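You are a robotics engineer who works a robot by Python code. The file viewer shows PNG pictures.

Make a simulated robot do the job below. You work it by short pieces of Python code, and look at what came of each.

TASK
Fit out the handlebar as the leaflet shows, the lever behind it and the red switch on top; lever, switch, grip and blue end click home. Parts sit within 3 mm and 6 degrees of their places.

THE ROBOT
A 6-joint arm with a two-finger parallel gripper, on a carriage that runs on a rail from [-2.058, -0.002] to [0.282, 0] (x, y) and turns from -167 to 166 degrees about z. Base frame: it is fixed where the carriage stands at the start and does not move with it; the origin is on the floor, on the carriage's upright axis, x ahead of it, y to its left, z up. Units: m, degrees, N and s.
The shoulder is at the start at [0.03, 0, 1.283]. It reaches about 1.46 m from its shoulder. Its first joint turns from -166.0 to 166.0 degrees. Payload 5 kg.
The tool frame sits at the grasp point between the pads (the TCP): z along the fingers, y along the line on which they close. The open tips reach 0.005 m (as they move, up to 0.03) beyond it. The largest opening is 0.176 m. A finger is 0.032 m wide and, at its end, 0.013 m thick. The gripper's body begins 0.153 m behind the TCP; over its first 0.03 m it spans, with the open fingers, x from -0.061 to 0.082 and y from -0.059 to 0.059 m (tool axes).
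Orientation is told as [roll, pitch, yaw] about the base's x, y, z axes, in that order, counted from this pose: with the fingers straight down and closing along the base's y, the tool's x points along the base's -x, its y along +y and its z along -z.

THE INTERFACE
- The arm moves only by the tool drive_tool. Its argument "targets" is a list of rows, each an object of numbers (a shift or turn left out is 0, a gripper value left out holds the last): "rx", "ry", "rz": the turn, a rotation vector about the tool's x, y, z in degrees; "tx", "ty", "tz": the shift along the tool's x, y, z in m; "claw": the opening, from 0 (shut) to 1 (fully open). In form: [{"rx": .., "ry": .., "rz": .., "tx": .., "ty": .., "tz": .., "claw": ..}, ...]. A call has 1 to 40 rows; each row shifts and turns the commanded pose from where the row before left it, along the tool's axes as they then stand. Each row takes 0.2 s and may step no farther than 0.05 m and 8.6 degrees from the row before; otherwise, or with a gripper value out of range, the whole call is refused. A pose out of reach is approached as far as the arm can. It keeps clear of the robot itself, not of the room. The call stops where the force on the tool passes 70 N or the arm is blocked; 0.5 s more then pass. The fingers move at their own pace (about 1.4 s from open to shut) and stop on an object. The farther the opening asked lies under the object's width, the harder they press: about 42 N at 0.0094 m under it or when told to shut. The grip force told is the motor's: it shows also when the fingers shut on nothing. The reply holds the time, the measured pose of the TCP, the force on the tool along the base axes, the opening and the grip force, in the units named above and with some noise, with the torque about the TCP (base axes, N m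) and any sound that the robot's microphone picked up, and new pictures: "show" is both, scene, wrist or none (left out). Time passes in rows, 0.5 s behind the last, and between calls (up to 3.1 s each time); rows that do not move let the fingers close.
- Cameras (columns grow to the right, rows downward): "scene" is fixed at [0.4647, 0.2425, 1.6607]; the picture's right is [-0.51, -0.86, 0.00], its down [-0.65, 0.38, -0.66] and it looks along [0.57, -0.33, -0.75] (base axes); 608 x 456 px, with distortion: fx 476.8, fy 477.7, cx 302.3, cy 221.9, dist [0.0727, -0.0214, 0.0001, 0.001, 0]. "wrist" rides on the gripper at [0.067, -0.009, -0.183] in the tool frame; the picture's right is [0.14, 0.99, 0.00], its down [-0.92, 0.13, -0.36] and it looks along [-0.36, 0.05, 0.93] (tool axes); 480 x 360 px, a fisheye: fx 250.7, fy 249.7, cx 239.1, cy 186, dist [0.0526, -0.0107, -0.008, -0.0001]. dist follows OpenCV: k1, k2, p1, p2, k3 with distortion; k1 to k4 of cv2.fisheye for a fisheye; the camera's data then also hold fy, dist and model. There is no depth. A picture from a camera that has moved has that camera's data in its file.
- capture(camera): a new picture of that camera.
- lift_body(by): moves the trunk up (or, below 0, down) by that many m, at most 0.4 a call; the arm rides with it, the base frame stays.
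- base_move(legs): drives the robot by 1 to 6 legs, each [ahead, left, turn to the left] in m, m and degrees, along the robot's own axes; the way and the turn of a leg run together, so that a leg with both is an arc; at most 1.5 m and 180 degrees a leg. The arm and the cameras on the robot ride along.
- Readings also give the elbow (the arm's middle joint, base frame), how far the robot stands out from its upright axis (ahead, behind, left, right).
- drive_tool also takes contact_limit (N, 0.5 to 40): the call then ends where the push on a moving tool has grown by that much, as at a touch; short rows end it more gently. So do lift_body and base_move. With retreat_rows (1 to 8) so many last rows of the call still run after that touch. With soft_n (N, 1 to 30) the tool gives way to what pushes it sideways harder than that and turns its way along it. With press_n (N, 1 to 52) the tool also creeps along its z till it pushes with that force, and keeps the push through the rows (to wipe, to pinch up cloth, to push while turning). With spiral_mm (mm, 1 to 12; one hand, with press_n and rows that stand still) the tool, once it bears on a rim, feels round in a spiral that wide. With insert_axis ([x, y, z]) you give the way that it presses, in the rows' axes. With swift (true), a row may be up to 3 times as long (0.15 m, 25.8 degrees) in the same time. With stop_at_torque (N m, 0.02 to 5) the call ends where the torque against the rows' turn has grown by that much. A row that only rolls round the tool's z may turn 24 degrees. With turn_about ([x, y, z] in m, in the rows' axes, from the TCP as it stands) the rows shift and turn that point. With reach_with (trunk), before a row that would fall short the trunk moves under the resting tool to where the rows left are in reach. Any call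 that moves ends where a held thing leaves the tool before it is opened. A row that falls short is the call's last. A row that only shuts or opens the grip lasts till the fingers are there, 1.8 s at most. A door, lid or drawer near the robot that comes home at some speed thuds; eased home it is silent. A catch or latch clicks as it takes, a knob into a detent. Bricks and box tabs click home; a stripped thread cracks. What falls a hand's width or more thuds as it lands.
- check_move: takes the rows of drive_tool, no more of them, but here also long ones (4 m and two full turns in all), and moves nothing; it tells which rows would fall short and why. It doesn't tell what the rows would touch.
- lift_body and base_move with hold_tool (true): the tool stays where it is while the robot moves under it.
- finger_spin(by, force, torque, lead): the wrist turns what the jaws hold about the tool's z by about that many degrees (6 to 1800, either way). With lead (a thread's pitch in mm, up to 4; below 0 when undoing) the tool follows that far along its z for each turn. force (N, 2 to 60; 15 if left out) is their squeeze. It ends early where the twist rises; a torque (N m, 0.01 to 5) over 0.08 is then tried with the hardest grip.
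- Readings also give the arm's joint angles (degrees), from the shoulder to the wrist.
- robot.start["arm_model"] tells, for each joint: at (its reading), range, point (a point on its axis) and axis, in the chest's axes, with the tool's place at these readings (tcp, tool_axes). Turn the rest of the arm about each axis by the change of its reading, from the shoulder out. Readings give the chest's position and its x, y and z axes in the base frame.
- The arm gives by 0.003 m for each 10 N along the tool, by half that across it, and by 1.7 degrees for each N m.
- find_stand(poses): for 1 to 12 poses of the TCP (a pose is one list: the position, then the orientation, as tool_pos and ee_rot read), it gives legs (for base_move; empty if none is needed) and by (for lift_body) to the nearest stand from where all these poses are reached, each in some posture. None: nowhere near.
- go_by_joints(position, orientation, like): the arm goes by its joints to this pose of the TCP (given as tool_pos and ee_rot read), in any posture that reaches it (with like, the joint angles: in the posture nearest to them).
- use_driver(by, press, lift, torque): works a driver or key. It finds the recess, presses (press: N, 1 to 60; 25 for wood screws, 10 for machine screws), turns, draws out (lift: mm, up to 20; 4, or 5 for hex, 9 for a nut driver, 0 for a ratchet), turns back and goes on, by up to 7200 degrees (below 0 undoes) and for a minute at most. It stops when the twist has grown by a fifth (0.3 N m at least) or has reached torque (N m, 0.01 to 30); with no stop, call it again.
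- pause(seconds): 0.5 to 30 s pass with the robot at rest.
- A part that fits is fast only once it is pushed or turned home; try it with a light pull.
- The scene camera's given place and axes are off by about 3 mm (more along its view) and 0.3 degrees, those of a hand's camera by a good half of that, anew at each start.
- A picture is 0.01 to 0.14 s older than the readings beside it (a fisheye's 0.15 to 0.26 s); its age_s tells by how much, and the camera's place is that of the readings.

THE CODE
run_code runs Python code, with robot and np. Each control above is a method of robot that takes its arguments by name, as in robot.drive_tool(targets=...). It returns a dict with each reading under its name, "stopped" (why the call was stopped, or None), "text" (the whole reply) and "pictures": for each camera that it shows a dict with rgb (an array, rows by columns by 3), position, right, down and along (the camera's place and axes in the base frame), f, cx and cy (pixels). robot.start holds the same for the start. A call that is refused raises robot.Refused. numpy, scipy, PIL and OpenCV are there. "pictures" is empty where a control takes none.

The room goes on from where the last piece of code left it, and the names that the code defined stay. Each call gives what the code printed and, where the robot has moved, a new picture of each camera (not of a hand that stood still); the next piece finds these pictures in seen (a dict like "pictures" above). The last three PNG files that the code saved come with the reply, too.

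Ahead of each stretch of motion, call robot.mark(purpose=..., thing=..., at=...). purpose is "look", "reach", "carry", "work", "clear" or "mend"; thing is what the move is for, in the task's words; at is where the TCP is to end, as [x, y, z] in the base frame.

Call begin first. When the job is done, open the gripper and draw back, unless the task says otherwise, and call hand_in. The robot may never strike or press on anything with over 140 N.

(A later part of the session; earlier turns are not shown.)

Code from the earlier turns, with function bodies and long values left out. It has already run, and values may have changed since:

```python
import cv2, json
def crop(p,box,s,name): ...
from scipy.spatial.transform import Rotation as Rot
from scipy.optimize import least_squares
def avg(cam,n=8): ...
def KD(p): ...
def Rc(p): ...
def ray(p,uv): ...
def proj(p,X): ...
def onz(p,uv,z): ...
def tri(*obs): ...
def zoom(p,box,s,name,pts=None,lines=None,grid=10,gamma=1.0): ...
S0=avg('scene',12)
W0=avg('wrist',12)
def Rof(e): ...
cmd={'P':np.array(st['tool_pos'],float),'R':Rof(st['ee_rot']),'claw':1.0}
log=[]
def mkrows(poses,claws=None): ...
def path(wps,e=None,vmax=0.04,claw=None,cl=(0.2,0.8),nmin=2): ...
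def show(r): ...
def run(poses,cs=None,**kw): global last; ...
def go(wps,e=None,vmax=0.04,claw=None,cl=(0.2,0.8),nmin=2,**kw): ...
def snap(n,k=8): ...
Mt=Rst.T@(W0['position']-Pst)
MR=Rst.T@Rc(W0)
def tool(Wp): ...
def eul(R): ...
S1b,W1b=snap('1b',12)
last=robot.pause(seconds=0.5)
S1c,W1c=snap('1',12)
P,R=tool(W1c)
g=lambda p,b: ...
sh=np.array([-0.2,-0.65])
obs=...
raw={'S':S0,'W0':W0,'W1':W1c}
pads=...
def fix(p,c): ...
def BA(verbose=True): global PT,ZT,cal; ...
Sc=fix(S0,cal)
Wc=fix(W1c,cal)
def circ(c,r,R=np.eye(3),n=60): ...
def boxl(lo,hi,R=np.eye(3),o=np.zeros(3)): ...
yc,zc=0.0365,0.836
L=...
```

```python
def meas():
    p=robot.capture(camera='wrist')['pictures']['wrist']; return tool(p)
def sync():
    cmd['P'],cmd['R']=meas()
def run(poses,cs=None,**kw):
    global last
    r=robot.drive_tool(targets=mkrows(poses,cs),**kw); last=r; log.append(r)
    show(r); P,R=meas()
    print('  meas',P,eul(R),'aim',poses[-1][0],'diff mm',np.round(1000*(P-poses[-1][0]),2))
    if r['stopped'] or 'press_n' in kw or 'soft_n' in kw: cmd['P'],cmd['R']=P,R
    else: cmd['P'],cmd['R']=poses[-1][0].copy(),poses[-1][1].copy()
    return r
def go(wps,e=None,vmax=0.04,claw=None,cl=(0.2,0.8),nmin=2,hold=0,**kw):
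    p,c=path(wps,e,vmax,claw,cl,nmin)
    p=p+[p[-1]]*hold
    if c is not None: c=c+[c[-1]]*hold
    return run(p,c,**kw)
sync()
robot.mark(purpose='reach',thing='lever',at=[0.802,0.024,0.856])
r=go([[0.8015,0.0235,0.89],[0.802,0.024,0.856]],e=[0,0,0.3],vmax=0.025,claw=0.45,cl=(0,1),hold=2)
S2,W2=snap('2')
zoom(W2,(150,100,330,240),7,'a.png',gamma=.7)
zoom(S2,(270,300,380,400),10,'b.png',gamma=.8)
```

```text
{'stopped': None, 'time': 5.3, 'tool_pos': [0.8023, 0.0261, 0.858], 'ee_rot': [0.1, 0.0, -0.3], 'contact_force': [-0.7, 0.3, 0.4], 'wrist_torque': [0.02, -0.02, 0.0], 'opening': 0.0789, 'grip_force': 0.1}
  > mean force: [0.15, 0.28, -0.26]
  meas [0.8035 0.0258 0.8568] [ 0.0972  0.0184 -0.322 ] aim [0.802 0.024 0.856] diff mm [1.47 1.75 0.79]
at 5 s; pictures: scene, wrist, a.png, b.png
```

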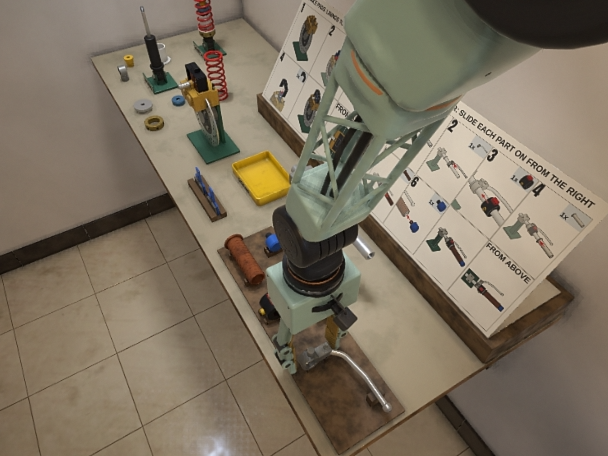

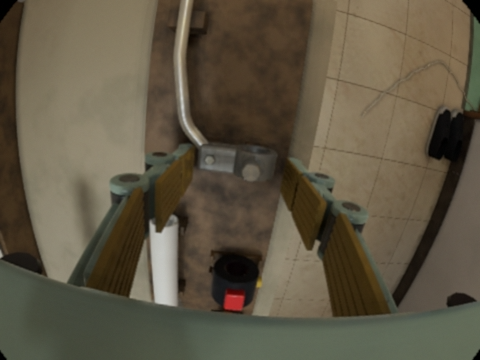

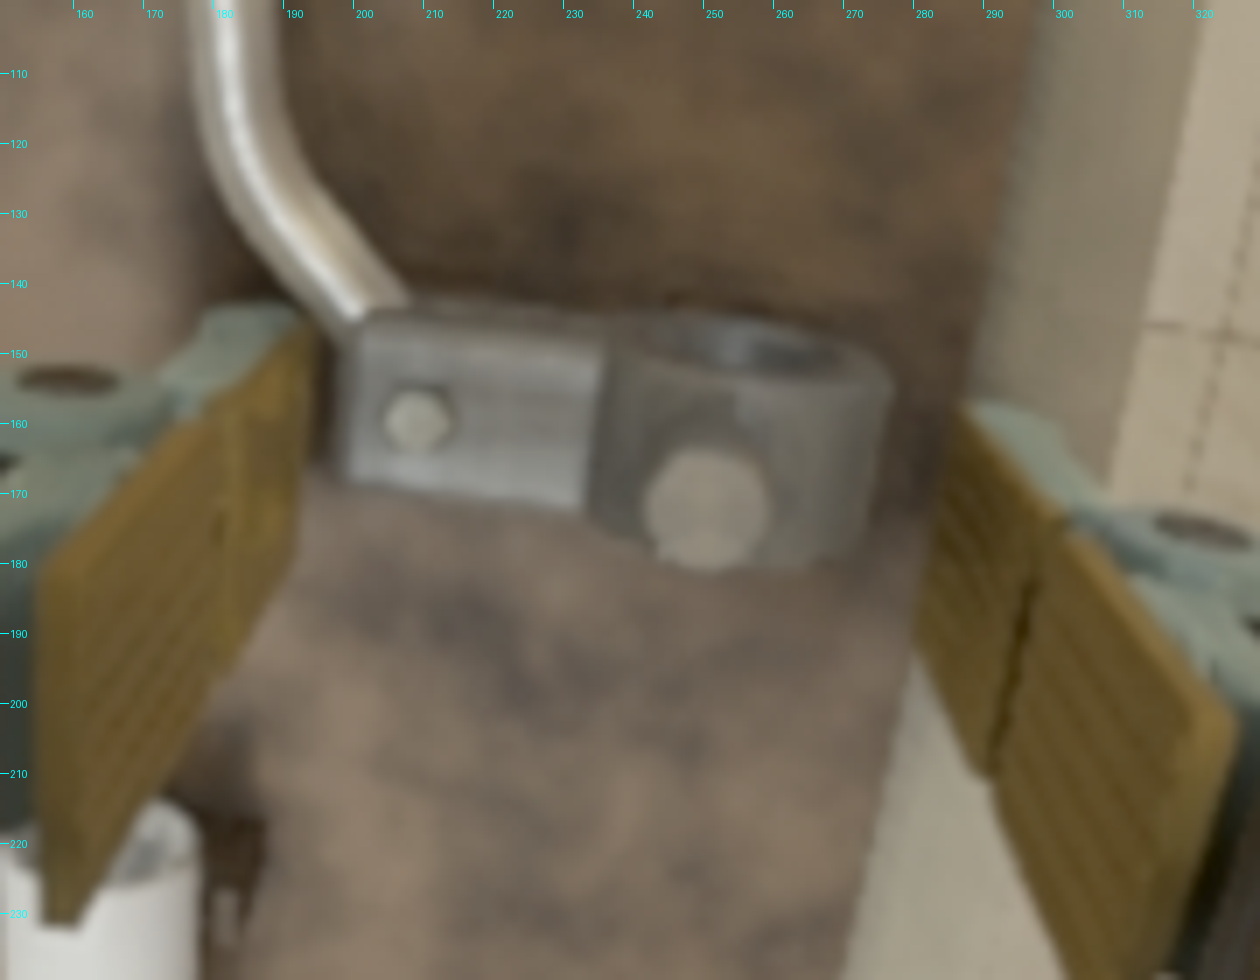

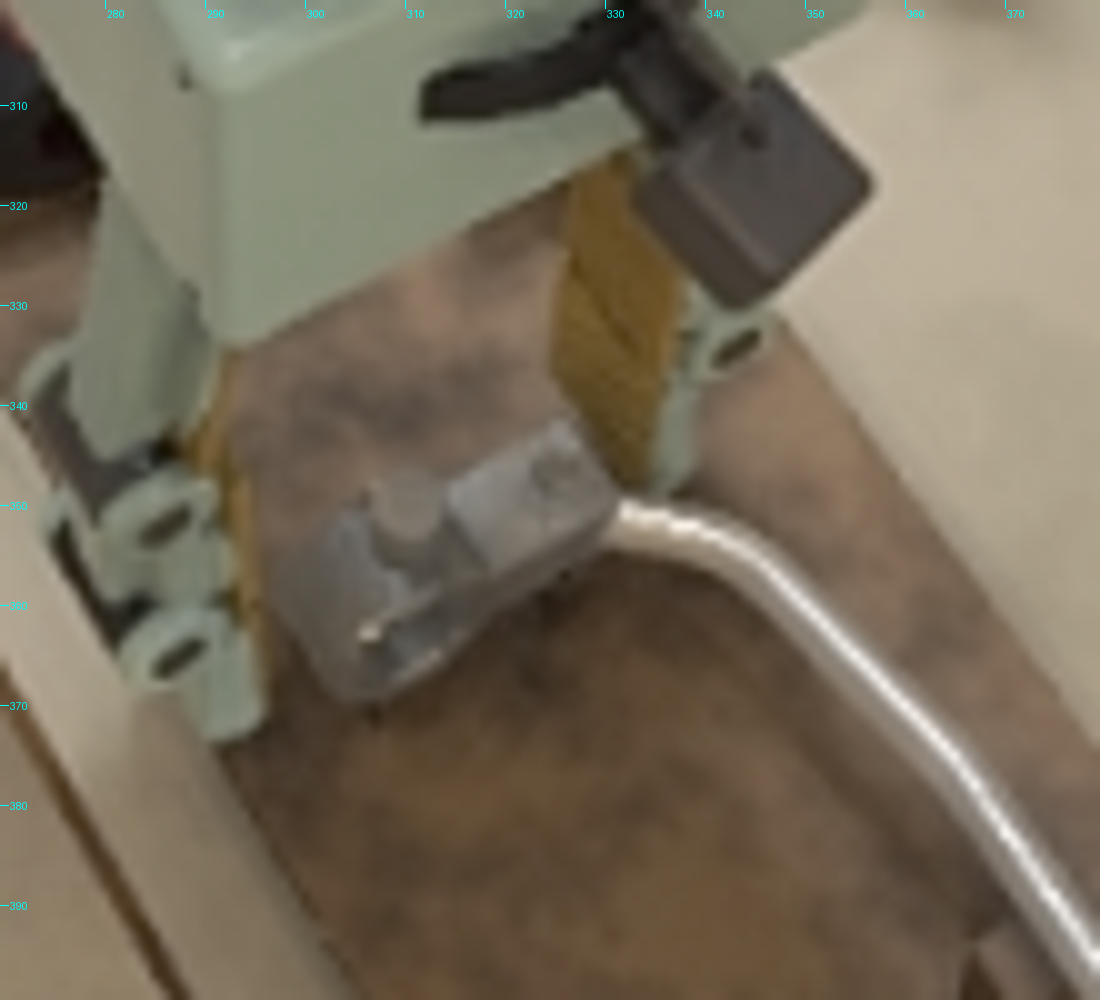

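```python
raw['W2']=W2
for n,uv in dict(pivot=(208.9,159.6),knob=(250.4,172.1),k1=(199.2,168.2),k2=(201.2,146.9),k3=(236.1,150.6),k4=(232.8,172.4)).items(): obs[n]['W2']=uv
pads+=[('W2','W2',.0789,1,-1,(194.9,145.9)),('W2','W2',.0789,-1,-1,(192.1,179.5)),('W2','W2',.0789,1,1,(286.4,156.6)),('W2','W2',.0789,-1,1,(279.8,190.9)),('W2','S',.0789,-1,-1,(324.2,336.5))]
BA()
W2c=fix(W2,cal)
zoom(W2c,(195,240,285,320),12,'a.png',gamma=.6,pts=proj(W2c,[PT[k] for k in('sw','r1','r2','r3','r4')]))
```

```text
cost 36.17999967775471 162 S [-1.1123 -1.2556 -0.8058] [ 0.0673 -0.1301 -0.0881] W [-1.2322  0.3507 -0.4176] [-0.0392 -0.5354 -0.2156] {0.0789: np.float64(0.02293906700088903), 0.0917: np.float64(0.02133564479079233), 0.1762: np.float64(-0.0008722519192747784)}
ball [ 0.6533 -0.0339  0.8382] [0.6 0.5 2.1] {'S': [-0.0, 0.2], 'W0': [0.1, 0.3], 'W1': [-0.2, -0.0]}
pivot [0.7939 0.0009 0.8506] [0.6 0.3 2.2] {'S': [0.0, 0.1], 'W0': [0.1, -0.2], 'W1': [0.0, 1.0], 'W2': [-0.1, -0.3]}
knob [0.7929 0.0329 0.8715] [0.9 0.4 2.9] {'S': [0.3, 0.0], 'W1': [0.1, 0.8], 'W2': [0.0, -0.3]}
bc- [ 0.641  -0.069   0.8055] [0.7 0.7 2.1] {'S': [0.4, -0.3], 'W0': [0.0, -0.3], 'W1': [0.4, 0.2]}
bc+ [0.64   0.0703 0.8074] [0.6 0.6 2.2] {'S': [0.0, -0.1], 'W0': [-0.2, -0.1], 'W1': [0.1, 0.0]}
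barend [ 0.8678 -0.1438  0.943 ] [0.7 0.6 1.8] {'S': [0.4, 0.3], 'W0': [-0.0, -0.1], 'W1': [0.1, 0.3]}
pl+ [ 1.0664 -0.0974  0.8089] [1.4 0.8 2.3] {'S': [-0.1, 0.2], 'W0': [0.0, 0.1], 'W1': [-0.1, 0.0]}
pl- [ 1.0678 -0.1862  0.8069] [1.7 1.  2.9] {'S': [0.1, 0.1], 'W0': [-0.0, 0.1]}
bolt+ [ 1.1099 -0.1219  0.9623] [1.5 0.9 2.3] {'S': [-0.0, -0.0], 'W0': [0.0, -0.0]}
bolt- [ 1.1097 -0.1593  0.9626] [1.6 0.9 2.4] {'S': [-0.1, -0.3], 'W0': [0.0, -0.3]}
k1 [ 0.8029 -0.0066  0.8478] [1.3 0.6 4. ] {'S': [0.1, -0.0], 'W1': [0.2, 0.5], 'W2': [-0.1, -0.3]}
k2 [ 0.7854 -0.007   0.844 ] [1.1 0.5 4. ] {'S': [-0.5, -0.3], 'W1': [0.0, 0.6], 'W2': [-0.1, -1.0]}
k3 [0.7836 0.0209 0.8495] [1.  0.4 3.4] {'S': [-0.4, -0.3], 'W1': [0.3, 0.6], 'W2': [-0.3, -0.9]}
k4 [0.8009 0.0209 0.8538] [1.1 0.3 3.5] {'S': [-0.3, -0.4], 'W1': [0.0, 0.1], 'W2': [-0.0, -0.2]}
white [ 0.8614 -0.0383  0.8363] [3.4 1.6 7.4] {'S': [0.2, 0.4], 'W1': [-0.0, 0.3]}
sw [0.9099 0.0377 0.8354] [1.9 0.6 3.5] {'S': [0.1, 0.6], 'W1': [-0.1, 0.3]}
grip [0.9981 0.0379 0.8387] [2.3 0.6 3.2] {'S': [-0.0, 0.2], 'W1': [-0.1, 0.1]}
r1 [0.9366 0.0284 0.8704] [2.  0.6 3.1] {'S': [0.0, -0.6], 'W1': [0.2, -0.2]}
r2 [0.9164 0.028  0.8677] [1.9 0.5 3.2] {'S': [0.0, 0.5], 'W1': [-0.1, 0.2]}
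r3 [0.9136 0.0468 0.8707] [1.7 0.5 2.9] {'S': [0.0, 0.6], 'W1': [-0.1, 0.3]}
r4 [0.9342 0.0472 0.8731] [1.8 0.6 2.9] {'S': [0.0, -0.4], 'W1': [0.1, -0.2]}
blue [ 1.0543 -0.0379  0.8368] [1.5 0.9 2.6] {'S': [-0.1, -0.2], 'W0': [0.0, -0.3]}
lbr [ 0.6545 -0.2566  0.8671] [0.9 0.8 2.3] {'S': [-0.5, -0.2], 'W0': [-0.1, -0.7]}
[[0.3, 0.4], [0.1, -0.5], [0.5, -0.1], [0.9, 0.4], [-0.1, 0.3], [-0.8, 0.6], [1.0, -0.3], [-0.1, 0.6], [0.3, -0.2], [-0.3, 0.3], [-0.1, -0.4], [0.1, 0.8], [0.1, -1.4], [-0.1, -0.1], [0.2, 0.6], [-0.4, 0.1], [-0.1, -0.4]]
at 5 s; pictures: a.png
```

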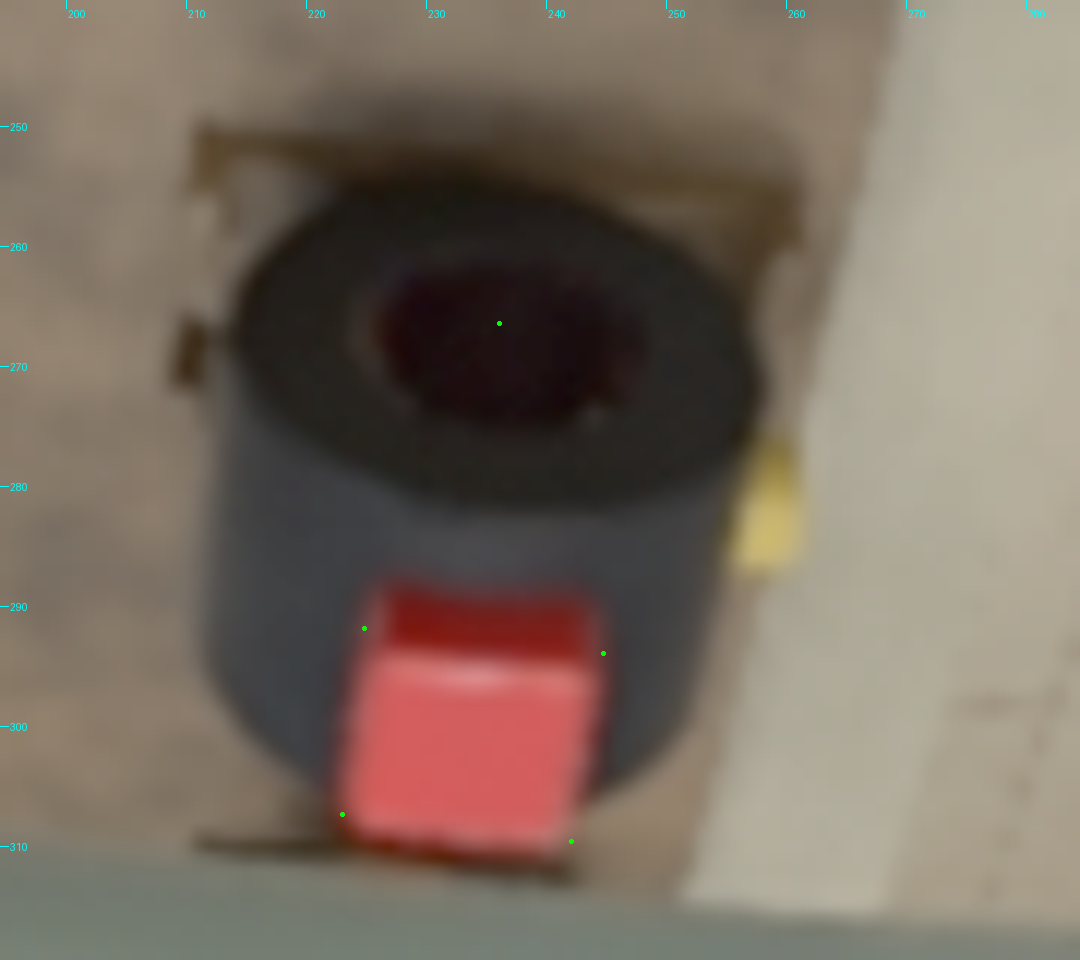

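```python
for n,uv in dict(sw=(236,268.5),r1=(222.3,308.5),r2=(225,293.7),r3=(244.8,295.2),r4=(241.7,310.3)).items(): obs[n]['W2']=uv
off={}
def toolc(k,o=None):
    P,R=tool(raw[k]); o=off.get(k,np.zeros(6)) if o is None else o
    return P+o[:3],Rot.from_rotvec(o[3:]).as_matrix()@R
def wcam(p,P,R,c=None):
    c=cal if c is None else c
    q=dict(p); q['position']=P+R@(Mt+c[6:9]); M=R@Rot.from_rotvec(c[9:12]).as_matrix()@MR
    q['right'],q['down'],q['along']=M.T; return q
def cam(k): return fix(raw[k],cal) if k[0]=='S' else wcam(raw[k],*toolc(k))
def BA(verbose=True):
    global cal,PT,ZT,off
    names=list(obs); ops=sorted({p[2] for p in pads}); wk=[k for k in raw if k[0]=='W']
    X0=np.array([tri(*[(raw[k],v) for k,v in obs[n].items()])[0] for n in names])
    n0=12+len(ops); n1=n0+6*len(wk); T0={k:tool(raw[k]) for k in wk}
    idx={k:[i for i,n in enumerate(names) if k in obs[n]] for k in raw}; UV={k:np.array([obs[names[i]][k] for i in idx[k]]) for k in raw}
    def res(x):
        c=x[:12]; o=dict(zip(wk,x[n0:n1].reshape(-1,6))); T={k:(T0[k][0]+o[k][:3],Rot.from_rotvec(o[k][3:]).as_matrix()@T0[k][1]) for k in wk}
        C={k:(fix(p,c) if k[0]=='S' else wcam(p,*T[k],c)) for k,p in raw.items()}; zt=dict(zip(ops,x[12:n0])); X=x[n1:].reshape(-1,3); r=[]
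        for k in C:
            if idx[k]: r.append(((proj(C[k],X[idx[k]])-UV[k])/0.35).ravel())
        for v,k,op,sx,sy,uv in pads:
            P,R=T[v]; r.append((proj(C[k],P+R@np.array([.016*sx,op/2*sy,zt[op]]))-uv)/0.7)
        r+= [c[0:3]/.003,c[3:6]/np.radians(.3),c[6:9]/.0017,c[9:12]/np.radians(.17)]
        for k in wk: r+=[o[k][:3]/.001,o[k][3:]/np.radians(.15)]
        return np.concatenate(r)
    s=least_squares(res,np.r_[np.zeros(12),np.full(len(ops),.02),np.zeros(6*len(wk)),X0.ravel()],loss='soft_l1',f_scale=1.5,x_scale=1e-3)
    cal=s.x[:12]; ZT=dict(zip(ops,s.x[12:n0])); PT=dict(zip(names,s.x[n1:].reshape(-1,3))); off=dict(zip(wk,s.x[n0:n1].reshape(-1,6)))
    sd=np.sqrt(np.diag(np.linalg.inv(s.jac.T@s.jac)))
    print('cost',s.cost,len(s.fun),'S',cal[:3]*1e3,np.degrees(cal[3:6]),'W',cal[6:9]*1e3,np.degrees(cal[9:12]),{k:round(v,4) for k,v in ZT.items()})
    for k in wk: P,R=toolc(k); print(k,P,eul(R),'off',np.round(off[k][:3]*1e3,1),np.round(np.degrees(off[k][3:]),2))
    if verbose:
        for i,n in enumerate(names):
            if verbose is True or n in verbose: print(n,PT[n],np.round(1e3*sd[n1+3*i:][:3],1),{k:np.round(proj(cam(k),PT[n])-v,1).tolist() for k,v in obs[n].items()})
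BA()
```

```text
cost 30.27379695814176 190 S [ 1.1097 -0.2532 -0.4523] [ 0.0815  0.0085 -0.2514] W [-2.4479  0.7174 -0.1444] [-0.0039 -0.1802 -0.0264] {0.0789: np.float64(0.0237), 0.0917: np.float64(0.0223), 0.1762: np.float64(-0.0002)}
W0 [ 0.7818 -0.329   1.1508] [-0.0216 -0.0697  0.0211] off [0.  0.1 0.1] [-0.02 -0.06  0.02]
W1 [0.7983 0.0185 0.9251] [-0.209   0.0168  0.1947] off [0.6 0.1 0.2] [ 0.04 -0.05 -0.04]
W2 [0.8027 0.0256 0.8565] [ 0.0847  0.0741 -0.2356] off [-0.8 -0.2 -0.3] [-0.01  0.06  0.09]
ball [ 0.6529 -0.0334  0.8374] [0.9 0.8 2.4] {'S': [-0.1, 0.2], 'W0': [0.0, 0.4], 'W1': [-0.1, -0.1]}
pivot [0.7934 0.0008 0.8493] [0.9 0.7 2.5] {'S': [0.1, 0.2], 'W0': [0.1, -0.2], 'W1': [-0.1, 0.2], 'W2': [0.0, 0.1]}
knob [0.7931 0.033  0.8693] [1.1 0.7 2.9] {'S': [0.2, 0.2], 'W1': [-0.1, 0.0], 'W2': [0.1, 0.1]}
bc- [ 0.6403 -0.0685  0.8048] [1.  0.9 2.5] {'S': [0.4, -0.3], 'W0': [-0.0, -0.2], 'W1': [0.4, 0.1]}
bc+ [0.6398 0.0712 0.8067] [1.  0.9 2.5] {'S': [-0.1, -0.0], 'W0': [-0.1, 0.1], 'W1': [0.0, -0.1]}
barend [ 0.8677 -0.144   0.9421] [1.  0.8 2. ] {'S': [0.3, 0.1], 'W0': [0.0, 0.2], 'W1': [0.1, 0.1]}
pl+ [ 1.0659 -0.0983  0.807 ] [1.8 1.  2.8] {'S': [0.0, 0.3], 'W0': [0.0, 0.3], 'W1': [-0.1, -0.0]}
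pl- [ 1.067  -0.1871  0.8047] [1.9 1.2 3.2] {'S': [0.1, 0.2], 'W0': [-0.0, 0.3]}
bolt+ [ 1.1098 -0.1229  0.9601] [1.8 1.1 2.5] {'S': [0.0, 0.1], 'W0': [-0.0, 0.1]}
bolt- [ 1.1095 -0.1603  0.9604] [1.8 1.1 2.6] {'S': [-0.1, -0.2], 'W0': [0.0, -0.2]}
k1 [ 0.8031 -0.0069  0.8448] [1.3 0.8 3.7] {'S': [0.1, 0.1], 'W1': [0.1, -0.1], 'W2': [-0.1, 0.1]}
k2 [ 0.7853 -0.0071  0.8423] [1.1 0.8 3.7] {'S': [-0.5, -0.2], 'W1': [-0.1, 0.1], 'W2': [0.0, -0.3]}
k3 [0.7836 0.021  0.8476] [1.  0.7 3.2] {'S': [-0.4, -0.2], 'W1': [0.2, 0.1], 'W2': [-0.2, -0.2]}
k4 [0.8011 0.0208 0.851 ] [1.3 0.7 3.3] {'S': [-0.4, -0.1], 'W1': [-0.1, -0.6], 'W2': [0.0, 0.2]}
white [ 0.8614 -0.0385  0.835 ] [3.  1.5 6.4] {'S': [0.2, 0.3], 'W1': [-0.0, 0.2]}
sw [0.9094 0.0374 0.8362] [1.8 0.8 3. ] {'S': [0.2, 0.1], 'W1': [-0.0, 0.6], 'W2': [0.1, -0.2]}
grip [0.9984 0.0372 0.8371] [2.3 0.9 3.2] {'S': [-0.0, 0.1], 'W1': [-0.0, 0.0]}
r1 [0.9373 0.0277 0.8689] [1.8 0.8 2.6] {'S': [0.1, -0.9], 'W1': [-0.1, -0.3], 'W2': [0.2, 0.0]}
r2 [0.9159 0.0278 0.8682] [1.7 0.8 2.7] {'S': [0.1, 0.2], 'W1': [0.1, 0.3], 'W2': [-0.1, -0.1]}
r3 [0.9139 0.0465 0.8697] [1.6 0.8 2.6] {'S': [-0.0, 0.4], 'W1': [-0.0, 0.1], 'W2': [-0.1, 0.0]}
r4 [0.9351 0.0467 0.8709] [1.7 0.8 2.6] {'S': [-0.1, -0.6], 'W1': [0.0, -0.5], 'W2': [0.1, 0.1]}
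blue [ 1.0542 -0.0387  0.8346] [1.8 1.1 2.9] {'S': [-0.1, -0.1], 'W0': [0.0, -0.1]}
lbr [ 0.6534 -0.2562  0.8665] [1.1 1.  2.5] {'S': [-0.4, -0.2], 'W0': [-0.1, -0.6]}
at 5 s; pictures: none, as the robot has not moved
```

```python
cmd['P'],cmd['R']=toolc('W2')
tgt=np.array([0.8025,0.0240,0.8555]); Rt=Rof([0,0,0.2])
r=run([(tgt,Rt),(tgt,Rt),(tgt,Rt),(tgt,Rt)],[0.39,0.0,0.0,0.0])
S3,W3=snap('3')
zoom(W3,(150,100,330,240),7,'a.png',gamma=.7)
```

```text
{'stopped': None, 'time': 6.6, 'tool_pos': [0.8028, 0.0249, 0.8558], 'ee_rot': [-0.3, 0.0, 0.3], 'contact_force': [0.7, -4.8, 2.3], 'wrist_torque': [-0.1, -0.03, -0.02], 'opening': 0.0632, 'grip_force': 40.9}
  > mean force: [0.62, -4.57, 2.03]
  meas [0.8007 0.0236 0.8551] [-0.1584  0.0338  0.3369] aim [0.8025 0.024  0.8555] diff mm [-1.78 -0.4  -0.37]
at 7 s; pictures: scene, wrist, a.png
```

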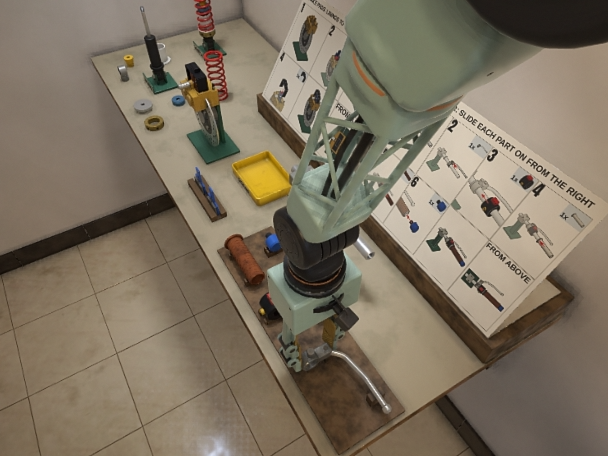

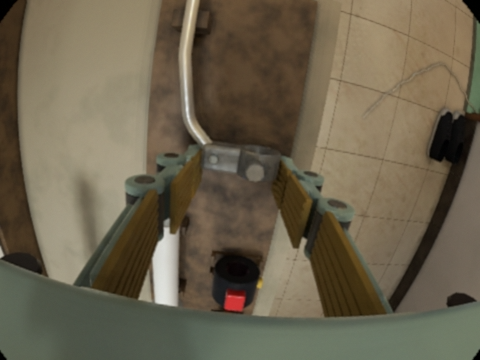

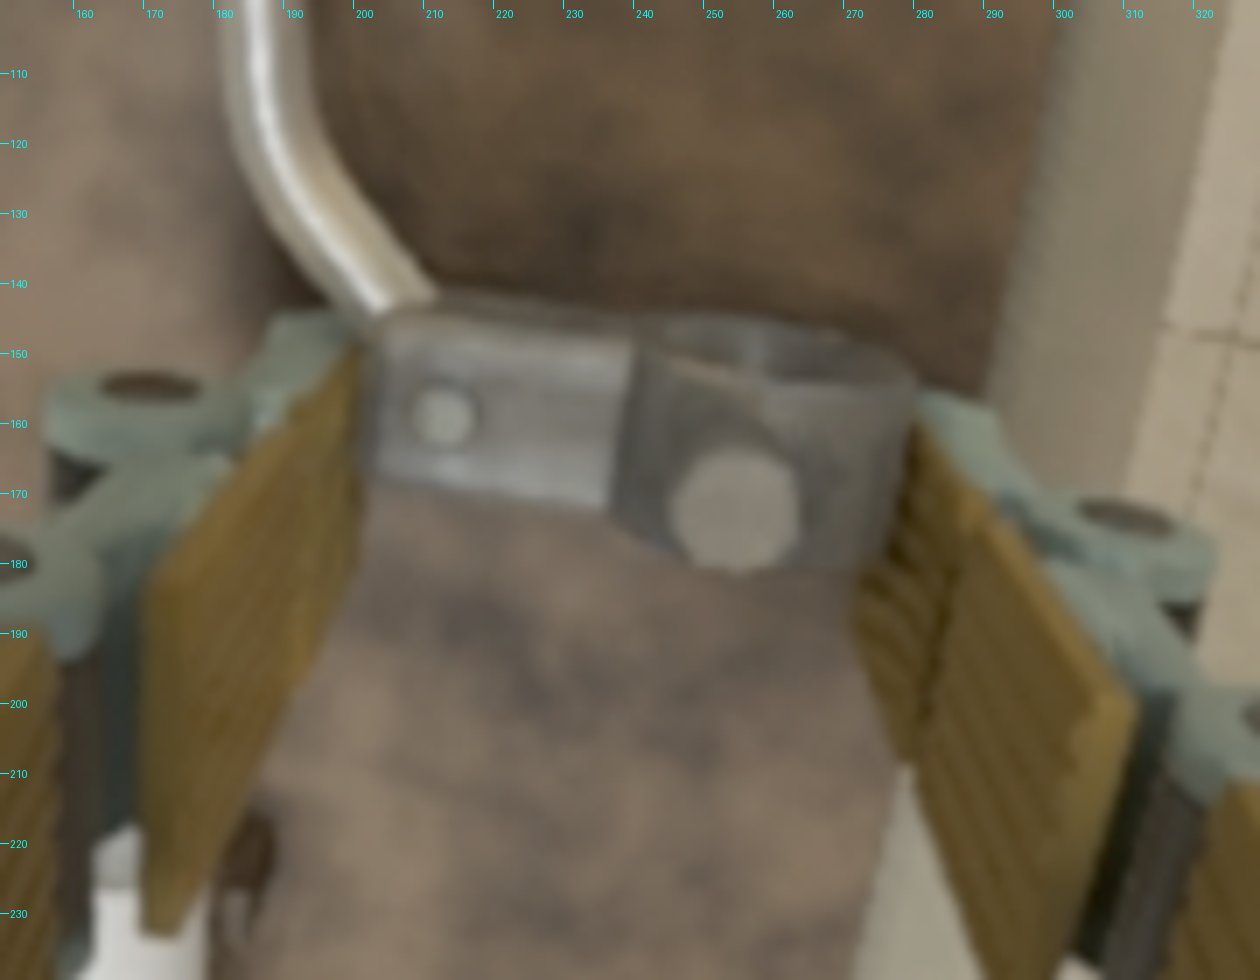

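```python
robot.mark(purpose='carry',thing='lever',at=[0.855,-0.1575,0.961])
r=go([[0.8025,0.023,0.885],[0.81,-0.03,0.94],[0.828,-0.135,0.961],[0.84,-0.156,0.961],[0.855,-0.1575,0.961]],e=[0,0,0.5],vmax=0.035,hold=3)
S4,W4=snap('4',12)
zoom(W4,(170,110,310,320),6,'a.png',gamma=.8)
zoom(S4,(330,215,440,315),10,'b.png',gamma=.9)
```

```text
{'stopped': None, 'time': 9.3, 'tool_pos': [0.8547, -0.1571, 0.9603], 'ee_rot': [0.1, -0.2, 0.9], 'contact_force': [-0.5, 0.5, -0.9], 'wrist_torque': [0.04, -0.02, 0.01], 'opening': 0.0632, 'grip_force': 41.0}
  > mean force: [0.13, -0.09, -1.37]
  meas [ 0.8551 -0.1557  0.9601] [ 0.1178 -0.1307  0.8636] aim [ 0.855  -0.1575  0.961 ] diff mm [ 0.15  1.81 -0.93]
at 9 s; pictures: scene, wrist, a.png, b.png
```

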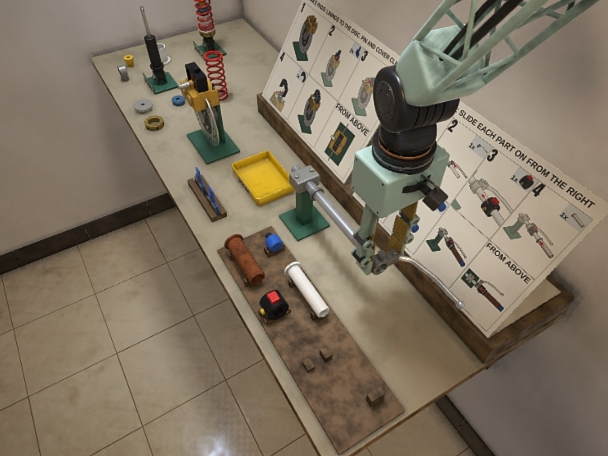

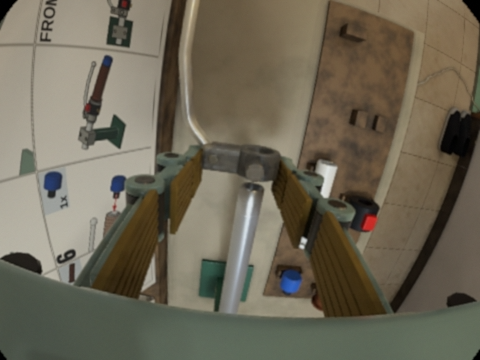

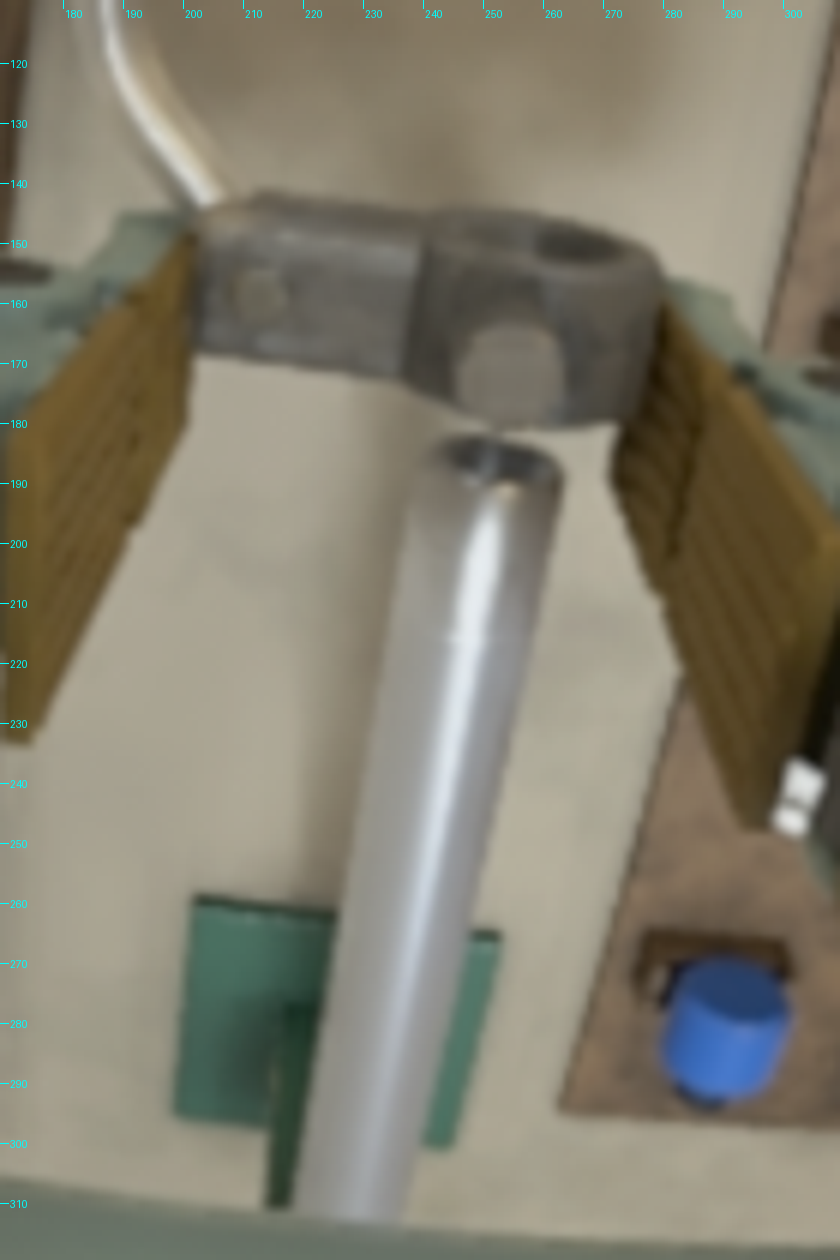

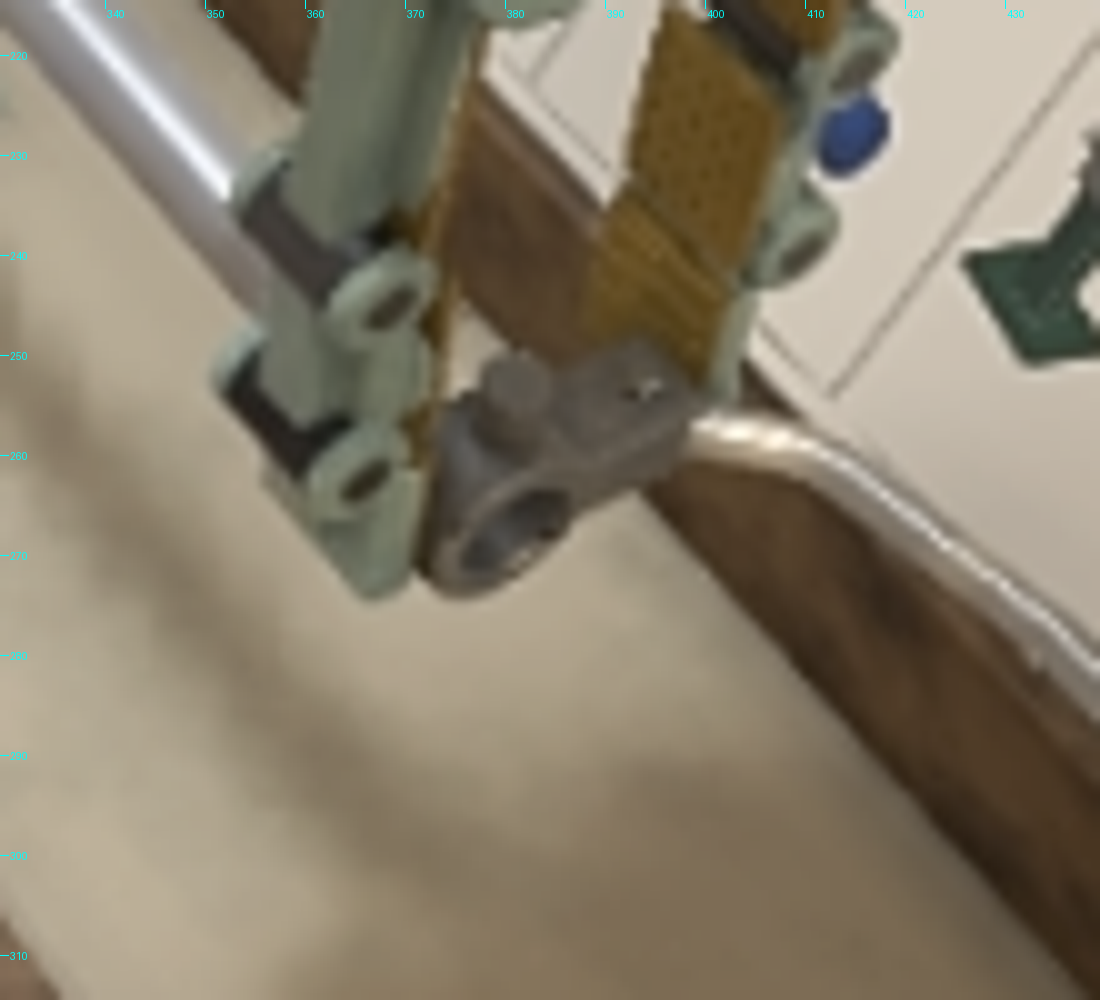

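```python
zoom(W4,(195,130,295,210),12,'a.png',gamma=.8)
zoom(S4,(360,240,410,285),22,'b.png',gamma=.7)
zoom(W4,(290,0,430,240),5,'c.png',gamma=.7)
```

```text
at 9 s; pictures: a.png, b.png, c.png
```

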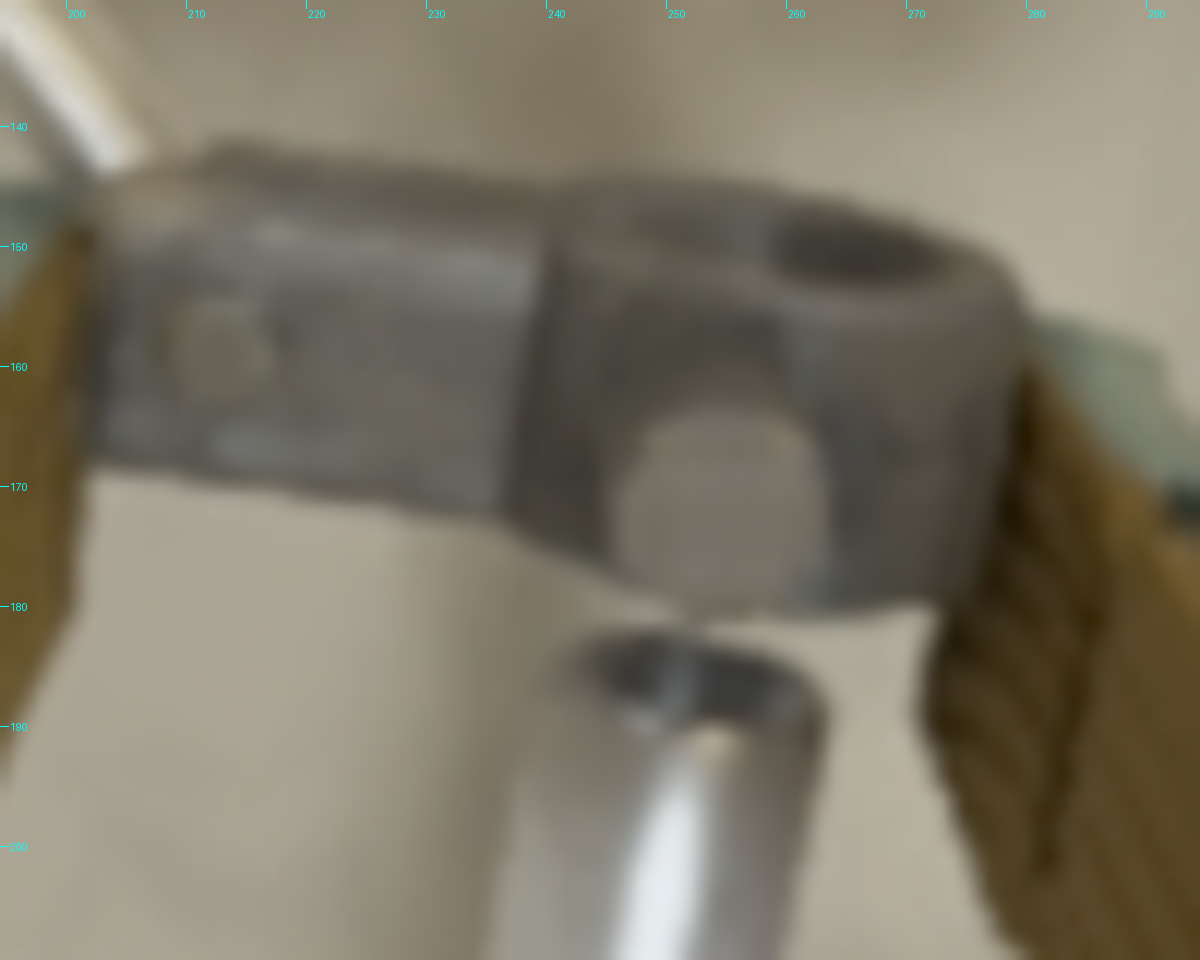

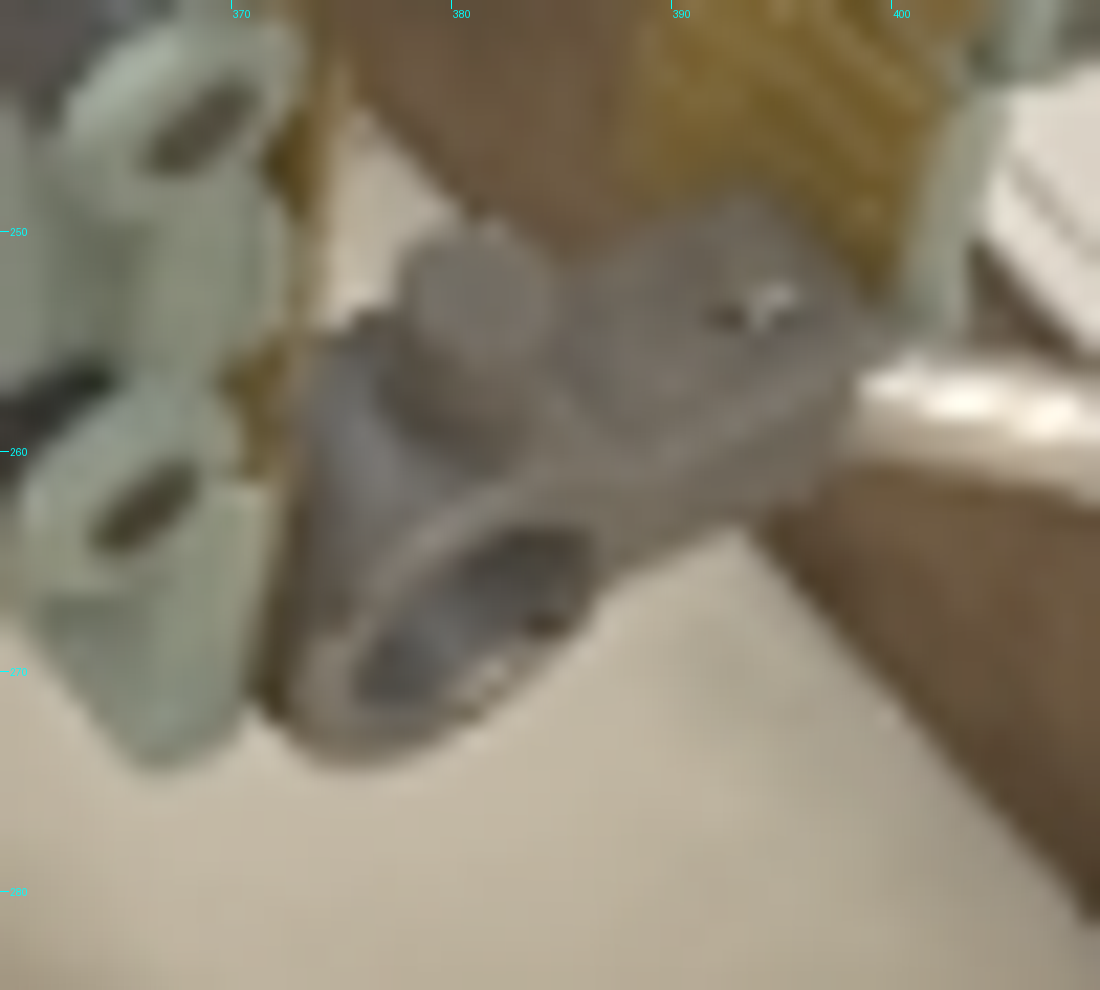

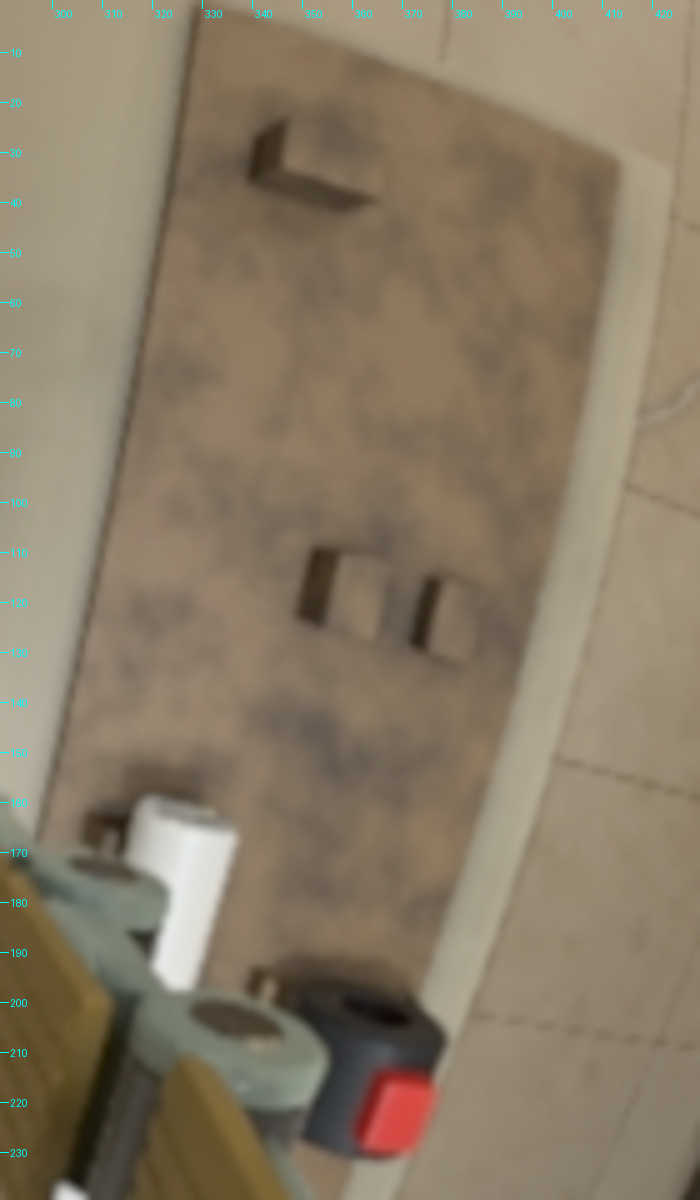

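```python
raw['W4']=W4
for n,uv in {'barend':(251.2,186.5),'pl+':(252.8,265.7),'pl-':(201.5,259.8),'bc+':(413.7,31.5),'bc-':(328.3,0.0),'blue':(290.8,274.4),'sw':(364.8,201.7),'white':(327,162.3)}.items(): obs[n]['W4']=uv
obs['bore4']=dict(S=(381.2,267.9),W4=(259.3,149.6)); obs['knob4']=dict(S=(381.1,252.9),W4=(254.5,172.3)); obs['piv4']=dict(S=(394,253.0),W4=(212.8,158.7))
pads+=[('W4','W4',.0632,-1,-1,(200.6,180)),('W4','W4',.0632,-1,1,(271,189))]
BA(['barend','pl+','pl-','bc+','bc-','blue','sw','white','bore4','knob4','piv4','bolt+','bolt-'])
from scipy.ndimage import map_coordinates, gaussian_filter
def edge(p,uv,nrm,rng=2.5,sg=0.6):
    if '_g' not in p or p.get('_id')!=id(p['rgb']): p['_g']=[gaussian_filter(p['rgb'][...,c].astype(float),sg) for c in range(3)]; p['_id']=id(p['rgb'])
    t=np.arange(-rng-.5,rng+.51,.1); q=uv[None]+t[:,None]*nrm[None]
    I=np.array([map_coordinates(g,[q[:,1],q[:,0]],order=3,prefilter=False) for g in p['_g']])
    G=np.linalg.norm(I[:,10:]-I[:,:-10],axis=0); tt=t[5:-5]; i=np.argmax(G)
    if i in(0,len(G)-1): return None,0
    return uv+tt[i]*nrm,G[i]
def sil(p,A,d,r,side):
    v=p['position']-A; v=v-d*(v@d); D=np.linalg.norm(v); v/=D; w=np.cross(d,v)
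    return A+r*(v*r/D+side*w*np.sqrt(1-(r/D)**2))
def axdir(yaw,pit): d=np.array([1,np.tan(np.radians(yaw)),np.tan(np.radians(pit))]); return d/np.linalg.norm(d)
def cyl_edges(p,A,d,r,ss,sides=(1,-1),rng=2.0,gmin=3):
    E=[]
    for s in ss:
        for sd in sides:
            a=proj(p,sil(p,A+d*s,d,r,sd)); b=proj(p,sil(p,A+d*(s+.002),d,r,sd)); t=(b-a)/np.linalg.norm(b-a)
            e,g=edge(p,a,np.array([-t[1],t[0]]),rng)
            if e is not None and g>gmin: E.append(e)
    return np.array(E)
def raydist(p,E,A,d):
    D=ray(p,E).reshape(-1,3); n=np.cross(D,d); n/=np.linalg.norm(n,axis=1)[:,None]
    return n@(A-p['position'])
A=np.array([0.8677,-0.144,0.942]); d=axdir(.55,0)
spec={'S':np.arange(.01,.18,.004),'W0':np.arange(.03,.12,.004),'W4':np.arange(.01,.125,.003)}
C={k:cam(k) for k in spec}; E={k:cyl_edges(C[k],A,d,.011,spec[k]) for k in spec}
for k in spec:
    dd=raydist(C[k],E[k],A,d)*1e3; print(k,len(dd),np.round(dd[dd>0][::3],1),np.round(dd[dd<0][::3],1))
zoom(C['S'],(300,175,385,270),11,'a.png',pts=E['S']); zoom(C['W4'],(200,170,290,320),7,'b.png',pts=E['W4']); zoom(C['W0'],(290,185,350,295),9,'c.png',pts=E['W0'])
```

```text
cost 36.90394282017178 228 S [ 1.2641  0.448  -1.3658] [ 0.0106 -0.0012 -0.2341] W [-2.4205  0.4895 -0.4419] [-0.063  -0.192  -0.0369] {0.0632: np.float64(0.025), 0.0789: np.float64(0.0233), 0.0917: np.float64(0.022), 0.1762: np.float64(-0.0005)}
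W0 [ 0.782  -0.3288  1.1507] [-0.0573 -0.026  -0.0005] off [ 0.2  0.3 -0. ] [-0.05 -0.02 -0.  ]
W1 [0.7983 0.0187 0.925 ] [-0.2329  0.0863  0.2154] off [0.7 0.3 0.2] [ 0.01  0.02 -0.02]
W2 [0.8026 0.0258 0.8565] [ 0.0826  0.0753 -0.2133] off [-0.8  0.  -0.3] [-0.01  0.06  0.11]
W4 [ 0.8549 -0.1565  0.9604] [ 0.2517 -0.2536  0.8617] off [-0.2 -0.8  0.4] [ 0.14 -0.12 -0.  ]
bc- [ 0.6405 -0.0684  0.8052] [0.9 0.8 2.3] {'S': [0.3, -0.3], 'W0': [-0.1, -0.2], 'W1': [0.3, 0.2], 'W4': [0.1, -0.1]}
bc+ [0.6399 0.0713 0.808 ] [0.9 0.9 2.4] {'S': [-0.2, -0.1], 'W0': [-0.0, 0.1], 'W1': [0.1, -0.1], 'W4': [-0.2, -0.0]}
barend [ 0.8678 -0.1434  0.9425] [0.8 0.7 2. ] {'S': [0.2, 0.1], 'W0': [0.2, 0.2], 'W1': [0.1, 0.3], 'W4': [-0.1, -0.2]}
pl+ [ 1.0662 -0.0983  0.8064] [1.6 0.9 2.7] {'S': [-0.0, 0.4], 'W0': [-0.2, 0.3], 'W1': [-0.2, -0.1], 'W4': [0.2, 0.2]}
pl- [ 1.0671 -0.1871  0.8056] [1.9 1.  3. ] {'S': [0.1, 0.0], 'W0': [-0.1, 0.5], 'W4': [0.1, -0.2]}
bolt+ [ 1.1099 -0.1227  0.9602] [1.7 1.  2.5] {'S': [0.0, 0.1], 'W0': [-0.0, 0.1]}
bolt- [ 1.1096 -0.1601  0.9605] [1.7 1.1 2.5] {'S': [-0.1, -0.2], 'W0': [0.0, -0.2]}
white [ 0.8598 -0.0377  0.8382] [0.9 0.7 2.3] {'S': [0.3, 0.3], 'W1': [0.0, 0.0], 'W4': [0.0, 0.3]}
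sw [0.9068 0.0374 0.8397] [1.2 0.8 2.3] {'S': [0.8, 0.2], 'W1': [0.1, 0.3], 'W2': [0.1, -0.2], 'W4': [-0.0, 0.3]}
blue [ 1.054  -0.0386  0.8346] [1.6 1.  2.7] {'S': [-0.0, -0.0], 'W0': [-0.1, -0.2], 'W4': [0.0, 0.1]}
bore4 [ 0.8342 -0.1425  0.944 ] [0.8 0.7 2.3] {'S': [-0.1, -0.1], 'W4': [-0.0, -0.1]}
knob4 [ 0.8448 -0.1464  0.9736] [0.9 0.7 2.3] {'S': [0.2, 0.2], 'W4': [0.0, 0.1]}
piv4 [ 0.8451 -0.1786  0.9526] [1.  0.8 2.6] {'S': [-0.2, -0.2], 'W4': [-0.0, -0.1]}
S 43 [12.1 12.1 12.  12.2 12.  11.8 11.8 12.  11.8 11.6 11.6 11.6 11.6 11.6
 12.3] []
W0 46 [13.2 13.   7.8  7.6  8.1  7.9 12.2 12.4] [ -9.3  -9.3  -9.5  -9.5  -9.8  -9.6  -9.6 -14.8]
W4 78 [12.1 12.1 12.2 12.1 11.8 12.  11.9 11.6 11.6 11.5 11.6 11.5 11.3] [-10.1 -10.  -10.   -9.9 -10.  -10.1 -10.2 -10.2 -10.5 -10.6 -10.7 -10.8
 -11. ]
at 9 s; pictures: a.png, b.png, c.png
```

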